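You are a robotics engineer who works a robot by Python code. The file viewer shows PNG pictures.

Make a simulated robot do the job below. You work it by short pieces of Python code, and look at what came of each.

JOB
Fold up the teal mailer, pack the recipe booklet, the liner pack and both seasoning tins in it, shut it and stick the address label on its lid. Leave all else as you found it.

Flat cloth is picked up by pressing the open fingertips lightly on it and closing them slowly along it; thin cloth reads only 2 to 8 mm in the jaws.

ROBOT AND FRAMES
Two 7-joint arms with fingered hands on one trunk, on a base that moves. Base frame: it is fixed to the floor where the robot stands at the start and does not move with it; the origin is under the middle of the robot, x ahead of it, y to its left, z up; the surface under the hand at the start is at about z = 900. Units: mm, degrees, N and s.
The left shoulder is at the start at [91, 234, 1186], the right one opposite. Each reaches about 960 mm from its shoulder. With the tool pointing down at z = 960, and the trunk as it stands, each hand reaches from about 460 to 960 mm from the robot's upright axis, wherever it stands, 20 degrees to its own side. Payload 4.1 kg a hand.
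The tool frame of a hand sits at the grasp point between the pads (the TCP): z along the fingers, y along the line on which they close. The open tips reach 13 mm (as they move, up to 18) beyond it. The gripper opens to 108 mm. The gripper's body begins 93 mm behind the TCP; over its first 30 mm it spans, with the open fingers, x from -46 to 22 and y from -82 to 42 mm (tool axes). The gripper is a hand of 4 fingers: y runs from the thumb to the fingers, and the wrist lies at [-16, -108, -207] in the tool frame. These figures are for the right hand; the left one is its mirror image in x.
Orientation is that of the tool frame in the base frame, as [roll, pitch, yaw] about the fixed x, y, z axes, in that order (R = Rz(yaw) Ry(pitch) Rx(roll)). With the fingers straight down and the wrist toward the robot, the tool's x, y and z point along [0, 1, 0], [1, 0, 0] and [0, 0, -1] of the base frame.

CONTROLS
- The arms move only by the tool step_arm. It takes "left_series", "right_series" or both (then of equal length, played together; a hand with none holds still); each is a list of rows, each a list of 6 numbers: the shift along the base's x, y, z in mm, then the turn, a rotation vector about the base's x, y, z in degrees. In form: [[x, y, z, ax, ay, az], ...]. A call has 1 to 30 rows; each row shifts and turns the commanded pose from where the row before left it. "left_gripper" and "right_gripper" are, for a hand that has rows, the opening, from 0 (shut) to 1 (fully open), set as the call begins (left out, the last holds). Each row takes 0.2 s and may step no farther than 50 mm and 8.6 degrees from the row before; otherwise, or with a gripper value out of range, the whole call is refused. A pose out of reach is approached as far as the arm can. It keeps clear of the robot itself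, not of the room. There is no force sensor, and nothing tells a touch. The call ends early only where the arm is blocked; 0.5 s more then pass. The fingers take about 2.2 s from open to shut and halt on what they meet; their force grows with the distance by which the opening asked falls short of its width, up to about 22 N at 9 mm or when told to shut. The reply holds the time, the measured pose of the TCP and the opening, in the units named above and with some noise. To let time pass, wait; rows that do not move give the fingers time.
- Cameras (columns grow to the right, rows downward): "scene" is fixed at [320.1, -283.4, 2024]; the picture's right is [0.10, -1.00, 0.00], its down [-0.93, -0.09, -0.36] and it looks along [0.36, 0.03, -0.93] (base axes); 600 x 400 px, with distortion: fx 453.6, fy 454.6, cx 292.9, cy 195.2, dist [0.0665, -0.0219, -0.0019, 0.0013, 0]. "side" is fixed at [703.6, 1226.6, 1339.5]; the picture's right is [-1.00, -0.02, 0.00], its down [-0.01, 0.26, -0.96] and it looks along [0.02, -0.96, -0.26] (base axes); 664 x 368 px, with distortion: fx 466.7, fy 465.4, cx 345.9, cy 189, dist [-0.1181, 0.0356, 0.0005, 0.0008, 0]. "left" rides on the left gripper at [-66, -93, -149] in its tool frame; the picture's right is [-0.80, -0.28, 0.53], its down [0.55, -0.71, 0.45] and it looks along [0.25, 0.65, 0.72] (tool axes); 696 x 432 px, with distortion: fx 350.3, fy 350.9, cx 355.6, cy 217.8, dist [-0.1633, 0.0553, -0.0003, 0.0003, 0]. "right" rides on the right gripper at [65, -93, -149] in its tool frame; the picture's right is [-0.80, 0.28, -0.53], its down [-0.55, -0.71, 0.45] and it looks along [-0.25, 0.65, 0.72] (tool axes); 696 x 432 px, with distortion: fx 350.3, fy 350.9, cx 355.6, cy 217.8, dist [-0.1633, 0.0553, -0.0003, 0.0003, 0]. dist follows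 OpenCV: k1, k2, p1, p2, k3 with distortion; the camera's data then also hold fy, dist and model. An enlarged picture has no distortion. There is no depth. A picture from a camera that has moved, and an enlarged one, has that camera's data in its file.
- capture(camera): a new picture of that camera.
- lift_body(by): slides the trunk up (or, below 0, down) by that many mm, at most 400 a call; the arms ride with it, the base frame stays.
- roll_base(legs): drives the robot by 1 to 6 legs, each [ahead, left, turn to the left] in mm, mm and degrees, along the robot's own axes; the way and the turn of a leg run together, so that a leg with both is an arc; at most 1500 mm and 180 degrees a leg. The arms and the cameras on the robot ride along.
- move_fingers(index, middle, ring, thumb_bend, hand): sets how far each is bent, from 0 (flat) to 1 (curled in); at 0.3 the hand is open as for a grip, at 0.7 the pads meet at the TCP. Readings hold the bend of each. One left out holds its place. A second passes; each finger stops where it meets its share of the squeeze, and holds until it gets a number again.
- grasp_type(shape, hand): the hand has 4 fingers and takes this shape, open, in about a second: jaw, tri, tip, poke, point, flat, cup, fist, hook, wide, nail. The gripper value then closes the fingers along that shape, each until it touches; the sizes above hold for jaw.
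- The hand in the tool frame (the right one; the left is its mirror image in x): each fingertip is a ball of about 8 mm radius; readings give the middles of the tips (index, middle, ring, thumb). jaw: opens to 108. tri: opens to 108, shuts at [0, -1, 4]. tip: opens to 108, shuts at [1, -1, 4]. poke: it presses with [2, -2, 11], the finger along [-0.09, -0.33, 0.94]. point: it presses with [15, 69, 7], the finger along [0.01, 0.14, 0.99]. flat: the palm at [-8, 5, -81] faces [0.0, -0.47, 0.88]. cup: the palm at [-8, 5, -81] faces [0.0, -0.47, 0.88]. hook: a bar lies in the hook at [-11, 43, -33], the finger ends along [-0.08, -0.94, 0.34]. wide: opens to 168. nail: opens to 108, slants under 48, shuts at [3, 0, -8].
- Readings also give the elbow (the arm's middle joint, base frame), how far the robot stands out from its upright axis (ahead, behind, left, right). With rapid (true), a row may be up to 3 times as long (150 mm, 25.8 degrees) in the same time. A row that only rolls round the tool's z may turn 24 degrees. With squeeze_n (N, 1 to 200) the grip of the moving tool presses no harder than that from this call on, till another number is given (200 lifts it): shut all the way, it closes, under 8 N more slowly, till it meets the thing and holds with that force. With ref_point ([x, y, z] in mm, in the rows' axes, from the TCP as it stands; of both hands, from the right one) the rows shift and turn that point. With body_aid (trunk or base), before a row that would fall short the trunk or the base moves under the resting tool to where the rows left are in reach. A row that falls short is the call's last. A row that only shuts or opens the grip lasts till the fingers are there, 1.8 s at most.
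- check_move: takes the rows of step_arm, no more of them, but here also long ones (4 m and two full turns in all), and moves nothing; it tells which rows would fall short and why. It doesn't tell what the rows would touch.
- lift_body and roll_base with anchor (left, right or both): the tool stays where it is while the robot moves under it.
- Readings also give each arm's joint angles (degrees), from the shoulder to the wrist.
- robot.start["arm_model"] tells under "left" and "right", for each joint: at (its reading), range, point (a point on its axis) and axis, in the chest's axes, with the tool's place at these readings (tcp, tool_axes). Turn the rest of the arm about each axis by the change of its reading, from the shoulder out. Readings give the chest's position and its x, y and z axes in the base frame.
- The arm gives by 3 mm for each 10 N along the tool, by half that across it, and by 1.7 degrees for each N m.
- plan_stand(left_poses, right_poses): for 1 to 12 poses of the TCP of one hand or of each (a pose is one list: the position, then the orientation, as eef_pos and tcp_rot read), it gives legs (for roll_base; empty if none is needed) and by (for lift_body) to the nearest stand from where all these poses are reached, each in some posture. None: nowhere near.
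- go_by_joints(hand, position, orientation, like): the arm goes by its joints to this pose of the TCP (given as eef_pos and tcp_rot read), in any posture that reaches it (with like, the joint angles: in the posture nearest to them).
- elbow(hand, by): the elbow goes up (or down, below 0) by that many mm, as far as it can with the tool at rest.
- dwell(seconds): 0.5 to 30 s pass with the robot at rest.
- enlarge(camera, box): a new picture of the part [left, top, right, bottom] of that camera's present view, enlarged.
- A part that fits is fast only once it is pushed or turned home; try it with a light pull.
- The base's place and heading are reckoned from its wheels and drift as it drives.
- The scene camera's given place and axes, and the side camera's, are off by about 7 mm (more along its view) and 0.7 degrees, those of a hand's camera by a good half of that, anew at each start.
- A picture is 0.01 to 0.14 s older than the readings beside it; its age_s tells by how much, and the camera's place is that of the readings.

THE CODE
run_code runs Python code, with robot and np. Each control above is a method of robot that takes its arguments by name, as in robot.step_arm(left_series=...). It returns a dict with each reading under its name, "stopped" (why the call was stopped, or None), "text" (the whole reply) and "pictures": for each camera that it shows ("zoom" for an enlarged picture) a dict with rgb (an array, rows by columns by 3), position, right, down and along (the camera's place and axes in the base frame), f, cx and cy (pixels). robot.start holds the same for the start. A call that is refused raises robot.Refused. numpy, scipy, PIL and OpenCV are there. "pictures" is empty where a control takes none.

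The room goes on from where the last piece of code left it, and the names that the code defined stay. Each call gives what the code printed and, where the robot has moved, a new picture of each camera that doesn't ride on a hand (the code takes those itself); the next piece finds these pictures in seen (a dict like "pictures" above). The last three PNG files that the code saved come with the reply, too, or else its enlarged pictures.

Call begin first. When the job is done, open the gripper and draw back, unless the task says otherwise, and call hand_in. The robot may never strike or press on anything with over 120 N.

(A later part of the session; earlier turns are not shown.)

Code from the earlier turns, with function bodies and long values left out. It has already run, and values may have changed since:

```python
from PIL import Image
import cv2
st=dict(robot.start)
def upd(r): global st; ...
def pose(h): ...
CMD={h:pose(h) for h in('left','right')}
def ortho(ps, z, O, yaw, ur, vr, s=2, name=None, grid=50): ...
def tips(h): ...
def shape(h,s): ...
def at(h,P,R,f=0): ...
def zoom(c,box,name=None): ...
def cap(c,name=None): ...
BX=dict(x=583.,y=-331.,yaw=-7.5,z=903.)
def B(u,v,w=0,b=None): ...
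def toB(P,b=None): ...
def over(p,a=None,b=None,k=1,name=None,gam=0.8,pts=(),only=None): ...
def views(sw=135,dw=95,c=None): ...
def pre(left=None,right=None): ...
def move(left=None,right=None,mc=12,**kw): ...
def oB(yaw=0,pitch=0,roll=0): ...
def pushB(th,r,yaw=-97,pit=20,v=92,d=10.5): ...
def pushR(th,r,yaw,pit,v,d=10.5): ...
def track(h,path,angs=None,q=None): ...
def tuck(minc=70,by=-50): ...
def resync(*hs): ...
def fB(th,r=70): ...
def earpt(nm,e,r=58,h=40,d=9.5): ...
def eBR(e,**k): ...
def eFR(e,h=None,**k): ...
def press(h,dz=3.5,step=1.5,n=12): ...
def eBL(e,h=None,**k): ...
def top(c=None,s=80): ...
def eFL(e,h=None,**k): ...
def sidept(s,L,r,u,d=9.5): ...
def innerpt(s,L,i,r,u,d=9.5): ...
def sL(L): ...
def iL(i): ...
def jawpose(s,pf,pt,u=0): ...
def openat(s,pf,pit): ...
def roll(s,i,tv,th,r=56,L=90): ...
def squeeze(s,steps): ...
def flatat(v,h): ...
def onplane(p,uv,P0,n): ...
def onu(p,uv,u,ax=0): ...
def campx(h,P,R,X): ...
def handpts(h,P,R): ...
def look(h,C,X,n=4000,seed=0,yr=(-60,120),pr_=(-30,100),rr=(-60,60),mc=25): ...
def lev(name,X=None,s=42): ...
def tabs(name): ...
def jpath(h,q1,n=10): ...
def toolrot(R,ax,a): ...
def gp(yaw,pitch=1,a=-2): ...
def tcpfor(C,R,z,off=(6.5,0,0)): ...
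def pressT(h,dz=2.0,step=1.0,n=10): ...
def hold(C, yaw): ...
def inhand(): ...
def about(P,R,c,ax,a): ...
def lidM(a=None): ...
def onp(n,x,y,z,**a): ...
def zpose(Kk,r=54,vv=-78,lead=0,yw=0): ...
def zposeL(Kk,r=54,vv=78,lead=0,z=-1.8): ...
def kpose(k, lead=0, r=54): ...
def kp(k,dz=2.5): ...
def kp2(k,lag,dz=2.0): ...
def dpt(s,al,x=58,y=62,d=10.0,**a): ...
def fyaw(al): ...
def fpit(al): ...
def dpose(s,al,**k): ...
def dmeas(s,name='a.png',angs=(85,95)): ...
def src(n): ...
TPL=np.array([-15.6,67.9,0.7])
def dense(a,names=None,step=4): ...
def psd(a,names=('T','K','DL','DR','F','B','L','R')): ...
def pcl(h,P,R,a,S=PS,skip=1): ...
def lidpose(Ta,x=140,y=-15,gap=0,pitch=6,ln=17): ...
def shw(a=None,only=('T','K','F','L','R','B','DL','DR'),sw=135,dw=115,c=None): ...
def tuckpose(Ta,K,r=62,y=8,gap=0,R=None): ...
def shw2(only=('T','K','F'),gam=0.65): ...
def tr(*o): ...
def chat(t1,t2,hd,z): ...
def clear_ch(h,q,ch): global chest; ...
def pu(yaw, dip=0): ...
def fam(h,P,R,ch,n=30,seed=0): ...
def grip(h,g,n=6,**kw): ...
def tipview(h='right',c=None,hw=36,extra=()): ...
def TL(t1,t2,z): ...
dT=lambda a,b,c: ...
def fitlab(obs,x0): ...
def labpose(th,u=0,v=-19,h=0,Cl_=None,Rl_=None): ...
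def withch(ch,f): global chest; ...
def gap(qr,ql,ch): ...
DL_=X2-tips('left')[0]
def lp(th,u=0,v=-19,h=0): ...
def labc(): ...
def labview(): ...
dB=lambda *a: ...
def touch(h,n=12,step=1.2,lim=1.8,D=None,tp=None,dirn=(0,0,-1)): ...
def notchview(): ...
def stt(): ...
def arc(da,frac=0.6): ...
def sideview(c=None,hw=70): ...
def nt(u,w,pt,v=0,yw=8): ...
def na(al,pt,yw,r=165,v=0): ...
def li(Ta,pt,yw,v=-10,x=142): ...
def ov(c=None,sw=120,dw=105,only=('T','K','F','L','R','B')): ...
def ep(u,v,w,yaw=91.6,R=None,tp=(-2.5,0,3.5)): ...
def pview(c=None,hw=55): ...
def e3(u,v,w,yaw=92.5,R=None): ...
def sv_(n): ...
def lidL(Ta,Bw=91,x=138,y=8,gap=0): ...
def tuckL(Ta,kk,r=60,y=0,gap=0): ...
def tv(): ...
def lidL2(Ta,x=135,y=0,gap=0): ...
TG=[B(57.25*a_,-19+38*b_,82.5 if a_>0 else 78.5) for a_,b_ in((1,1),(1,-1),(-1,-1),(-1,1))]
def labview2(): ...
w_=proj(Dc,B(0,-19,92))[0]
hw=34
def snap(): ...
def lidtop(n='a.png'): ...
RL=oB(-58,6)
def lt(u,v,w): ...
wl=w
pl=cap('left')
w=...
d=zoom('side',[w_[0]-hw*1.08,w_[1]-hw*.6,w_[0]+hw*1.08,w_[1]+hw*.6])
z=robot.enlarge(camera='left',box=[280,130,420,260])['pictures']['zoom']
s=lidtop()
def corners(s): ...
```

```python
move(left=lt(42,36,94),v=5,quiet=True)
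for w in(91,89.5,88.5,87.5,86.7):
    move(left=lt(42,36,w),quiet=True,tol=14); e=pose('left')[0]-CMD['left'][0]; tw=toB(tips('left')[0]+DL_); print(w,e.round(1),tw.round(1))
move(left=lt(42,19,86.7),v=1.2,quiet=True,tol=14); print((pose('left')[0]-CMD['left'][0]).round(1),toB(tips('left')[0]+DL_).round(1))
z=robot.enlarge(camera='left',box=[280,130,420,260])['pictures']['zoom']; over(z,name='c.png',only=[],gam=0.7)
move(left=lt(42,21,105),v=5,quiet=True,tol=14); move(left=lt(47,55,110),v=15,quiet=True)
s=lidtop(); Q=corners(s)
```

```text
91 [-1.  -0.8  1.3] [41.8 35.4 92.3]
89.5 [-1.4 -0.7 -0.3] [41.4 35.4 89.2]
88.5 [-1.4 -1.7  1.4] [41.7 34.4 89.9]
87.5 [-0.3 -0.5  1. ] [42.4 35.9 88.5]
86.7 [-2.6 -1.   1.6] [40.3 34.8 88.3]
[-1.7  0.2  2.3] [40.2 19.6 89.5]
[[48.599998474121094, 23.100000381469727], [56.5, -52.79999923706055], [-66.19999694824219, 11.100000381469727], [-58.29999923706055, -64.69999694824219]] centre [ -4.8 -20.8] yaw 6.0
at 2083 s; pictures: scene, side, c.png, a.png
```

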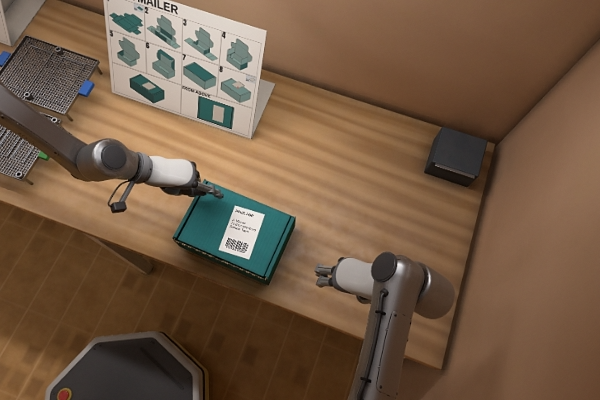

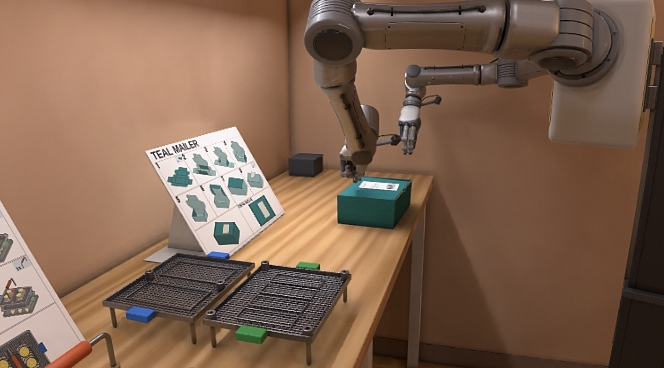

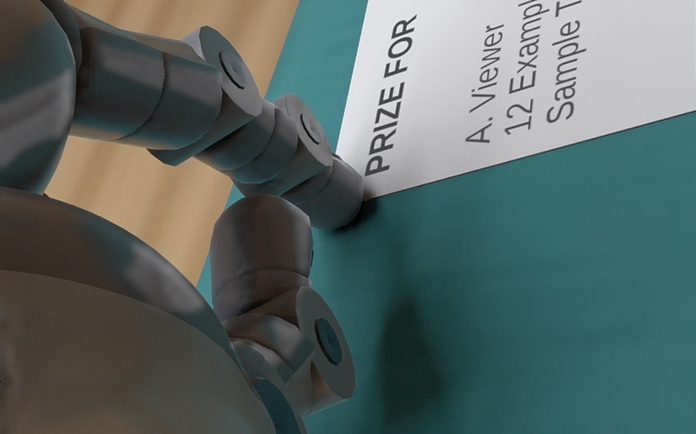

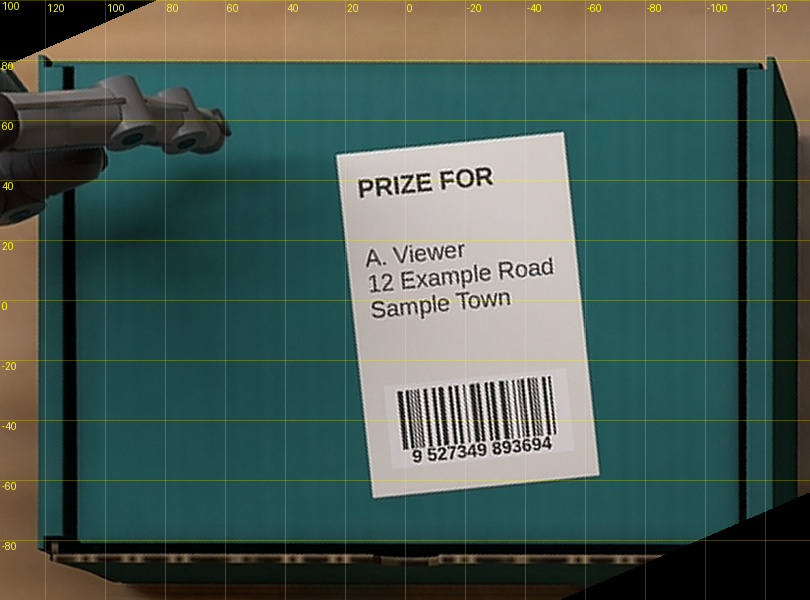

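```python
move(left=lt(42,30,94),v=8,quiet=True); move(left=lt(42,30,86.7),v=1.5,quiet=True,tol=14); print((pose('left')[0]-CMD['left'][0]).round(1),toB(tips('left')[0]+DL_).round(1))
move(left=lt(42,9,86.7),v=1.2,quiet=True,tol=14); print((pose('left')[0]-CMD['left'][0]).round(1),toB(tips('left')[0]+DL_).round(1))
z=robot.enlarge(camera='left',box=[280,130,420,260])['pictures']['zoom']; over(z,name='c.png',only=[],gam=0.7)
move(left=lt(42,10,105),v=5,quiet=True,tol=14); move(left=lt(47,55,110),v=15,quiet=True)
s=lidtop(); Q=corners(s)
```

```text
[-1.5 -0.7  2. ] [40.7 29.8 89. ]
[-0.1  0.1  1.1] [41.8 10.  88.3]
[[48.599998474121094, 23.100000381469727], [56.5, -52.79999923706055], [-66.19999694824219, 11.100000381469727], [-58.29999923706055, -64.69999694824219]] centre [ -4.8 -20.8] yaw 6.0
at 2092 s; pictures: scene, side, c.png, a.png
```

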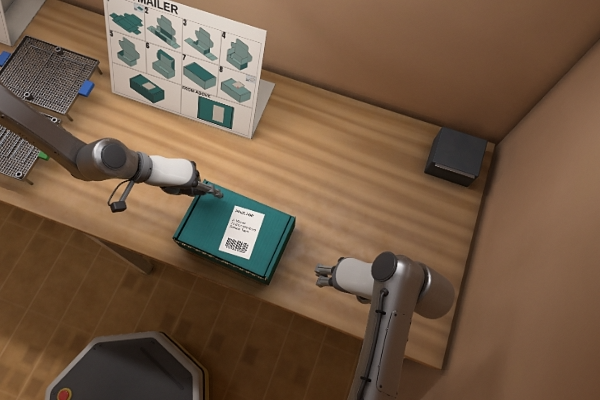

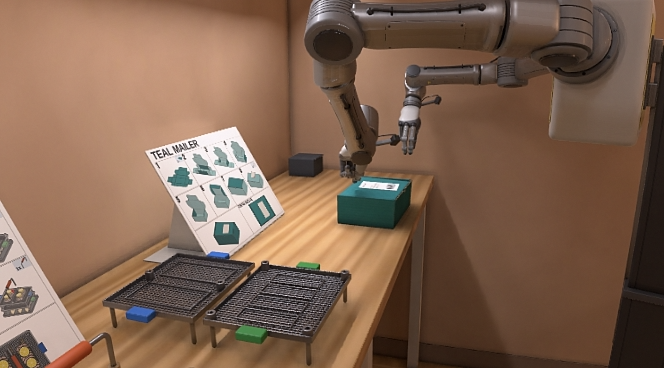

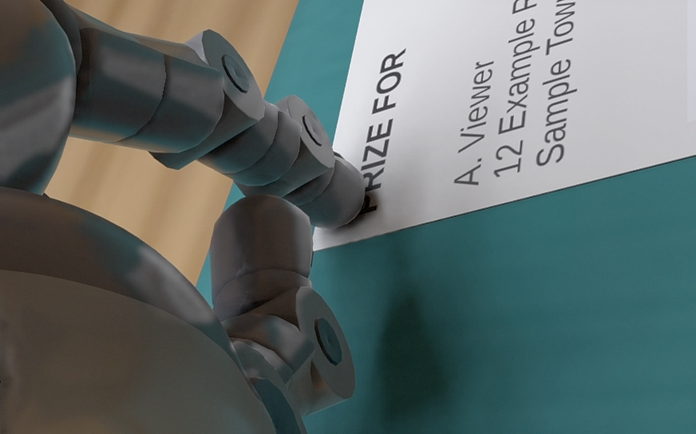

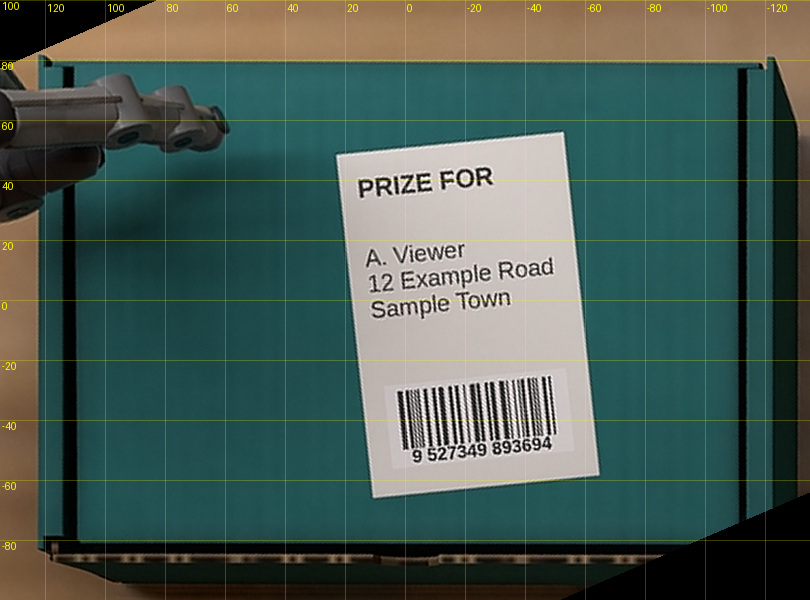

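```python
def wlid(u): return 80.5+0.035*u
def presslab(u,v,depths=(1.5,3,4.5),pic=False):
    w0=wlid(u)+7.7
    move(left=lt(u,v,w0+14),v=20,quiet=True); move(left=lt(u,v,w0+2),v=4,quiet=True); ims=[]
    for dd in depths:
        move(left=lt(u,v,w0-dd),v=1,quiet=True,tol=14); upd(robot.dwell(seconds=0.6))
        print((u,v),dd,(pose('left')[0]-CMD['left'][0]).round(1),toB(tips('left')[0]+DL_).round(1))
        if pic:
            d=zoom('side',[w_[0]-hw*1.08,w_[1]-hw*.6,w_[0]+hw*1.08,w_[1]+hw*.6]); ims.append(over(d,only=[],gam=0.7)[110:330])
    upd(robot.dwell(seconds=1)); move(left=lt(u,v,w0+14),v=4,quiet=True,tol=14)
    if pic:
        d=zoom('side',[w_[0]-hw*1.08,w_[1]-hw*.6,w_[0]+hw*1.08,w_[1]+hw*.6]); ims.append(over(d,only=[],gam=0.7)[110:330]); Image.fromarray(np.vstack(ims)).save('b.png')
presslab(-5,-24,pic=True)
```

```text
(-5, -24) 1.5 [-1.5  0.8 -0. ] [ -6.7 -22.7  86.9]
(-5, -24) 3 [-0.8 -1.2  2.6] [ -5.2 -25.5  87.8]
(-5, -24) 4.5 [-0.5 -0.9  3.4] [ -4.9 -25.   87.3]
at 2101 s; pictures: scene, side, b.png
```

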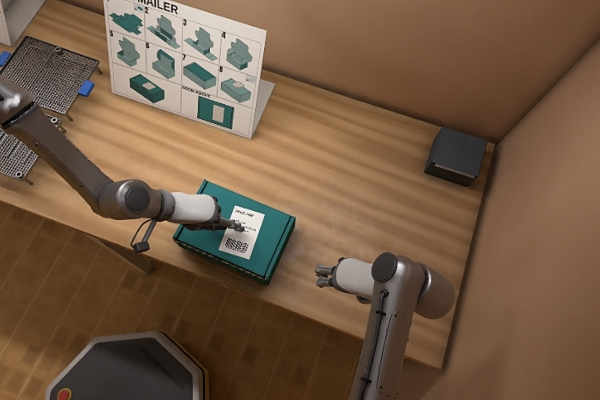

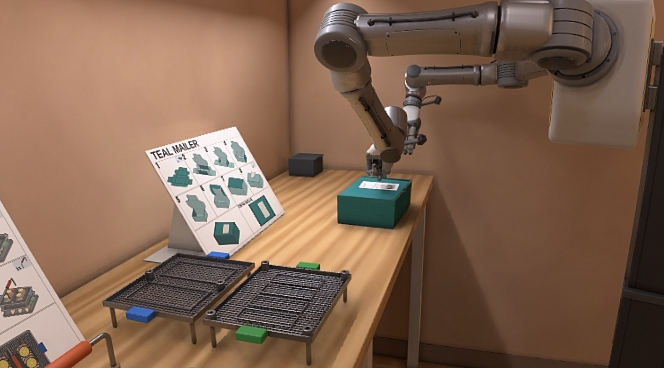

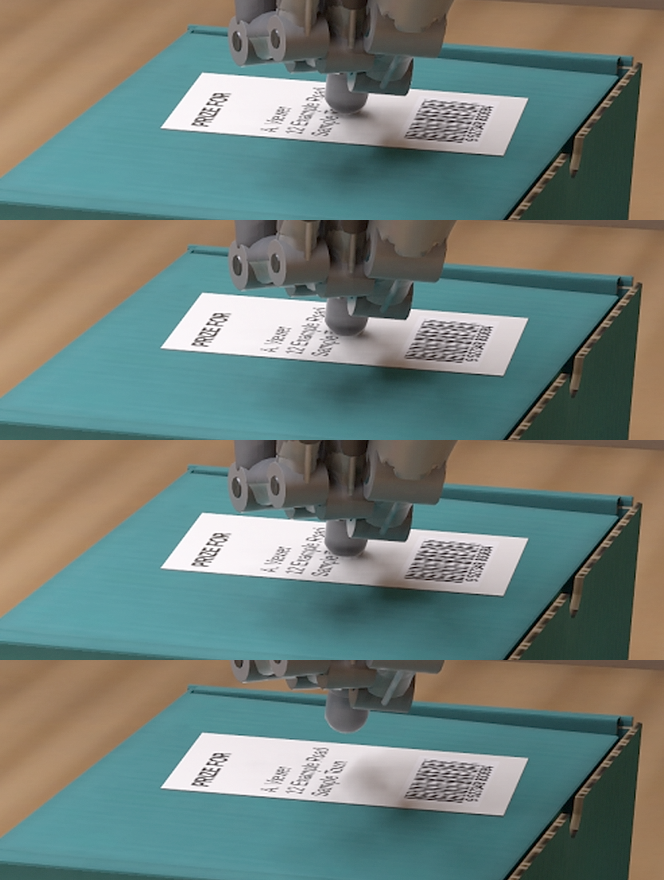

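```python
for u,v_ in((35,3),(40,-42),(-45,-52),(-50,-6)): presslab(u,v_,depths=(2,4))
move(left=lt(-30,0,140),v=20,quiet=True); move(left=at('left',B(20,190,190)-DL_,oB(-60,8),TPL),v=25)
upd(robot.dwell(seconds=2))
s=lidtop(); Q=corners(s)
v=views(100,60,B(0,0,40)); over(v[1],name='b.png',only=[],gam=0.7)
pl=cap('left'); over(pl,name='c.png',only=[],gam=0.7,k=1.3)
```

```text
(35, 3) 2 [-1.3 -0.   3.2] [34.   2.4 90.7]
(35, 3) 4 [-0.7 -0.4  1. ] [36.2  2.4 87.8]
(40, -42) 2 [-1.1 -1.   2.1] [ 39.3 -43.9  90.3]
(40, -42) 4 [-1.3  0.4  2.5] [ 39.8 -41.6  88.7]
(-45, -52) 2 [-0.1 -1.9  0.8] [-43.8 -53.6  86. ]
(-45, -52) 4 [-1.6 -1.6  2.8] [-45.2 -53.7  86.4]
(-50, -6) 2 [-0.6 -0.2  2. ] [-49.9  -5.5  86.7]
(-50, -6) 4 [-1.3  0.5  1.7] [-51.4  -5.3  85.9]
L inB [  2.2 264.4 183.3] err [-1.5 -0.3  2.1] rerr [0.2 0.1 0.2] w 0.0 q [  88   75 -124  123   -4  -16   96] (213, 'housing', 'racks')
[[48.599998474121094, 23.100000381469727], [56.5, -52.79999923706055], [-66.19999694824219, 11.100000381469727], [-58.29999923706055, -64.69999694824219]] centre [ -4.8 -20.8] yaw 6.0
at 2137 s; pictures: scene, side, a.png, b.png, c.png
```

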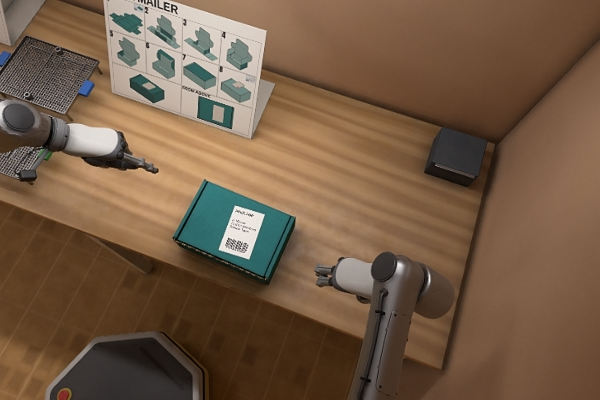

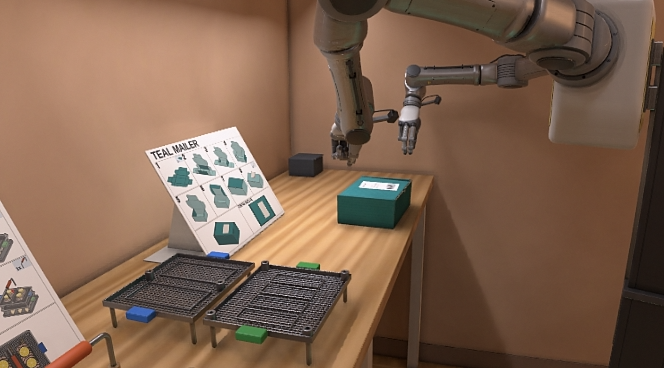

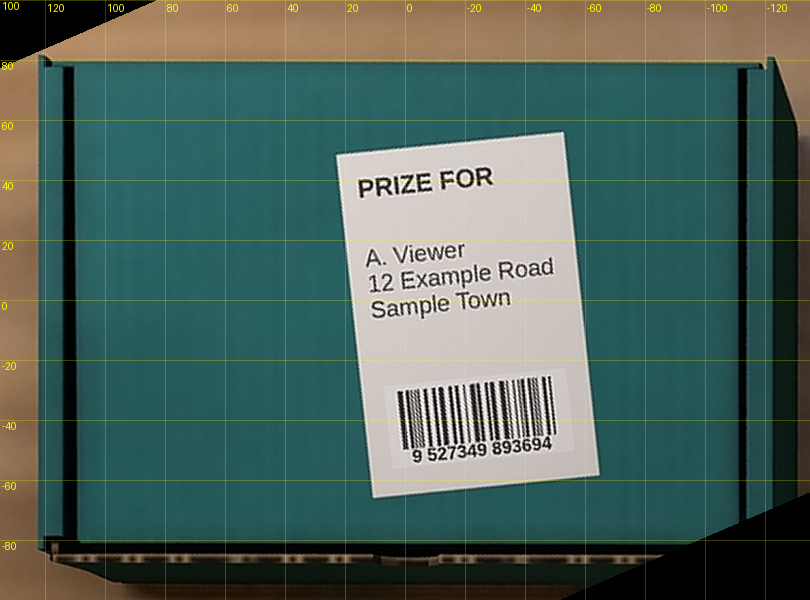

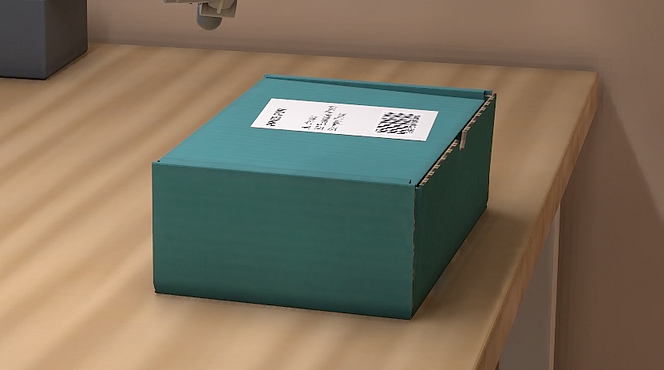

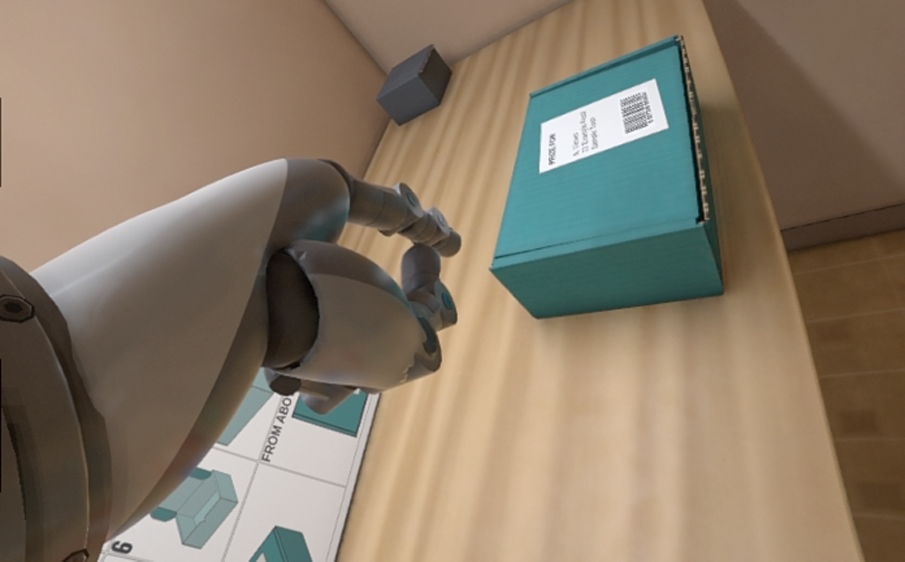

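```python
lp_=(CMD['left'][0]+dB(-40,30,30),CMD['left'][1]); rp_=(CMD['right'][0]+dB(-60,0,90),CMD['right'][1])
print(pre(lp_,rp_))
move(left=lp_,right=rp_,v=20)
shape('left','jaw'); shape('right','jaw')
upd(robot.step_arm(left_series=[[0]*6]*8,right_series=[[0]*6]*8,left_gripper=1.0,right_gripper=1.0,squeeze_n=200))
upd(robot.dwell(seconds=10)); print(st['left_grip_width'],st['right_grip_width'])
s=lidtop(); Q=corners(s)
n=robot.capture(camera='scene')['pictures']['scene']; n2=robot.capture(camera='side')['pictures']['side']
Image.fromarray(np.vstack([np.asarray(robot.start['pictures']['scene']['rgb']),np.asarray(n['rgb'])]).astype(np.uint8)).save('b.png')
Image.fromarray(np.vstack([np.asarray(robot.start['pictures']['side']['rgb']),np.asarray(n2['rgb'])]).astype(np.uint8)).save('c.png')
```

```text
{'left': ((218, 'housing', 'racks'), [94, 83, -130, 131, -4, -16, 93], 0.0), 'right': ((120, 'wrist', 'rwall'), [61, 70, -53, 87, 123, -85, -77], 0.0)}
L inB [-36.5 295.4 212.9] err [0.  0.3 1.7] rerr [0.2 0.1 0.3] w 0.0 q [  91   82 -128  131   -4  -17   93] (235, 'housing', 'racks')
R inB [-106.1 -283.6  241.6] err [-0.1  1.4 -2.8] rerr [ 0.  -0.2 -0. ] w 87.1 q [ 58  70 -51  88 122 -84 -76] (125, 'wrist', 'rwall')
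103.7 105.7
[[48.599998474121094, 23.100000381469727], [56.5, -52.79999923706055], [-66.19999694824219, 11.100000381469727], [-58.29999923706055, -64.69999694824219]] centre [ -4.8 -20.8] yaw 6.0
at 2152 s; pictures: scene, side, a.png, b.png, c.png
```

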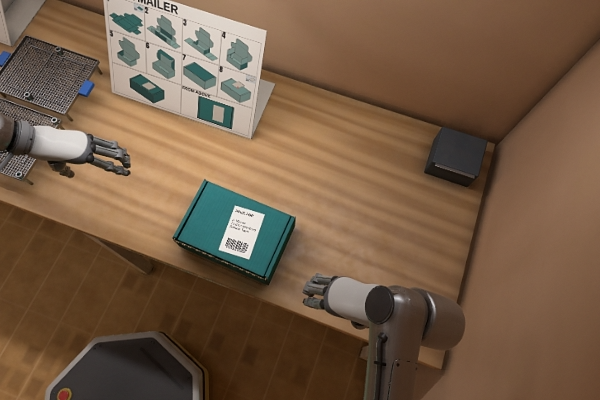

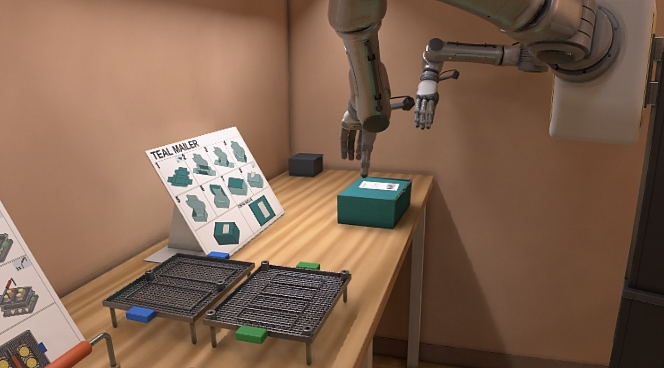

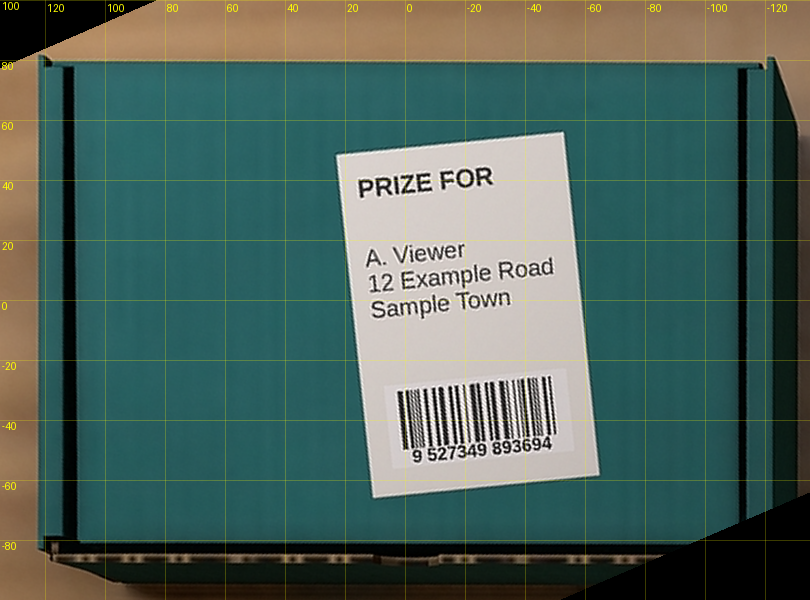

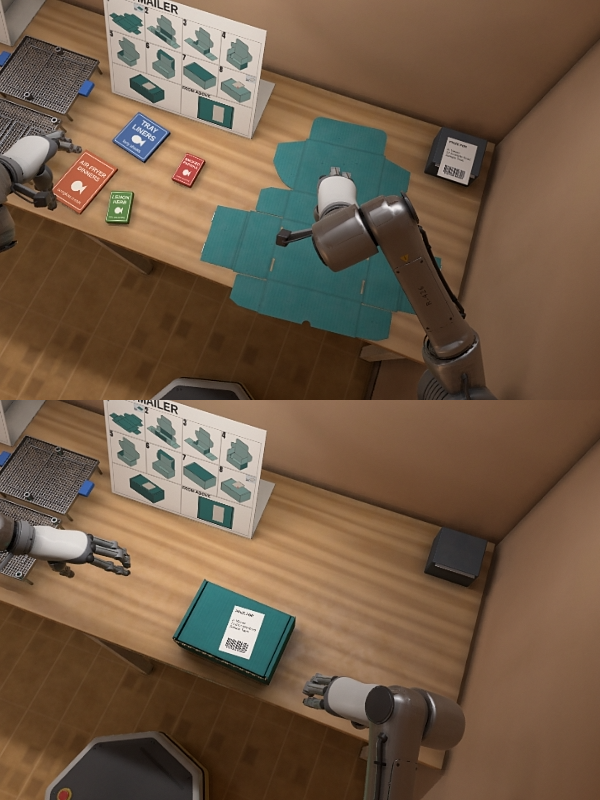

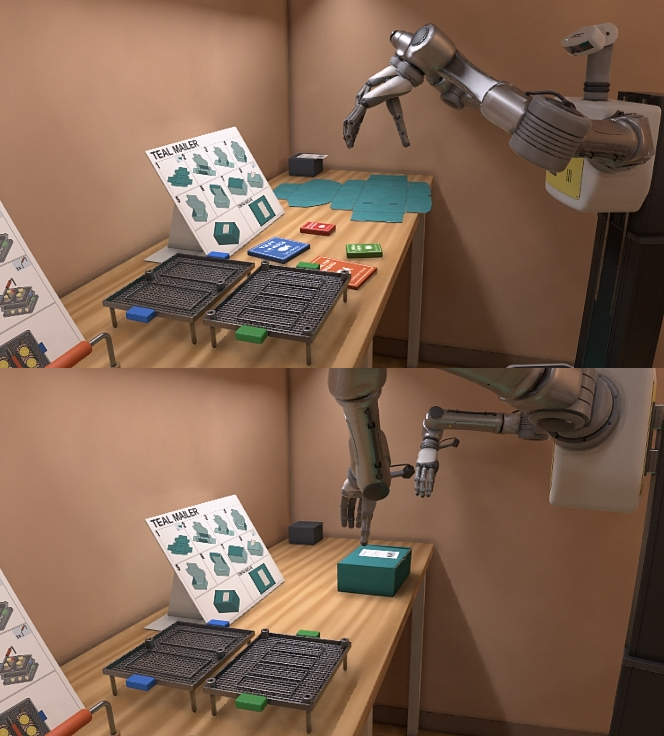

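Request:
hand_in()

```text
Handed in.
```

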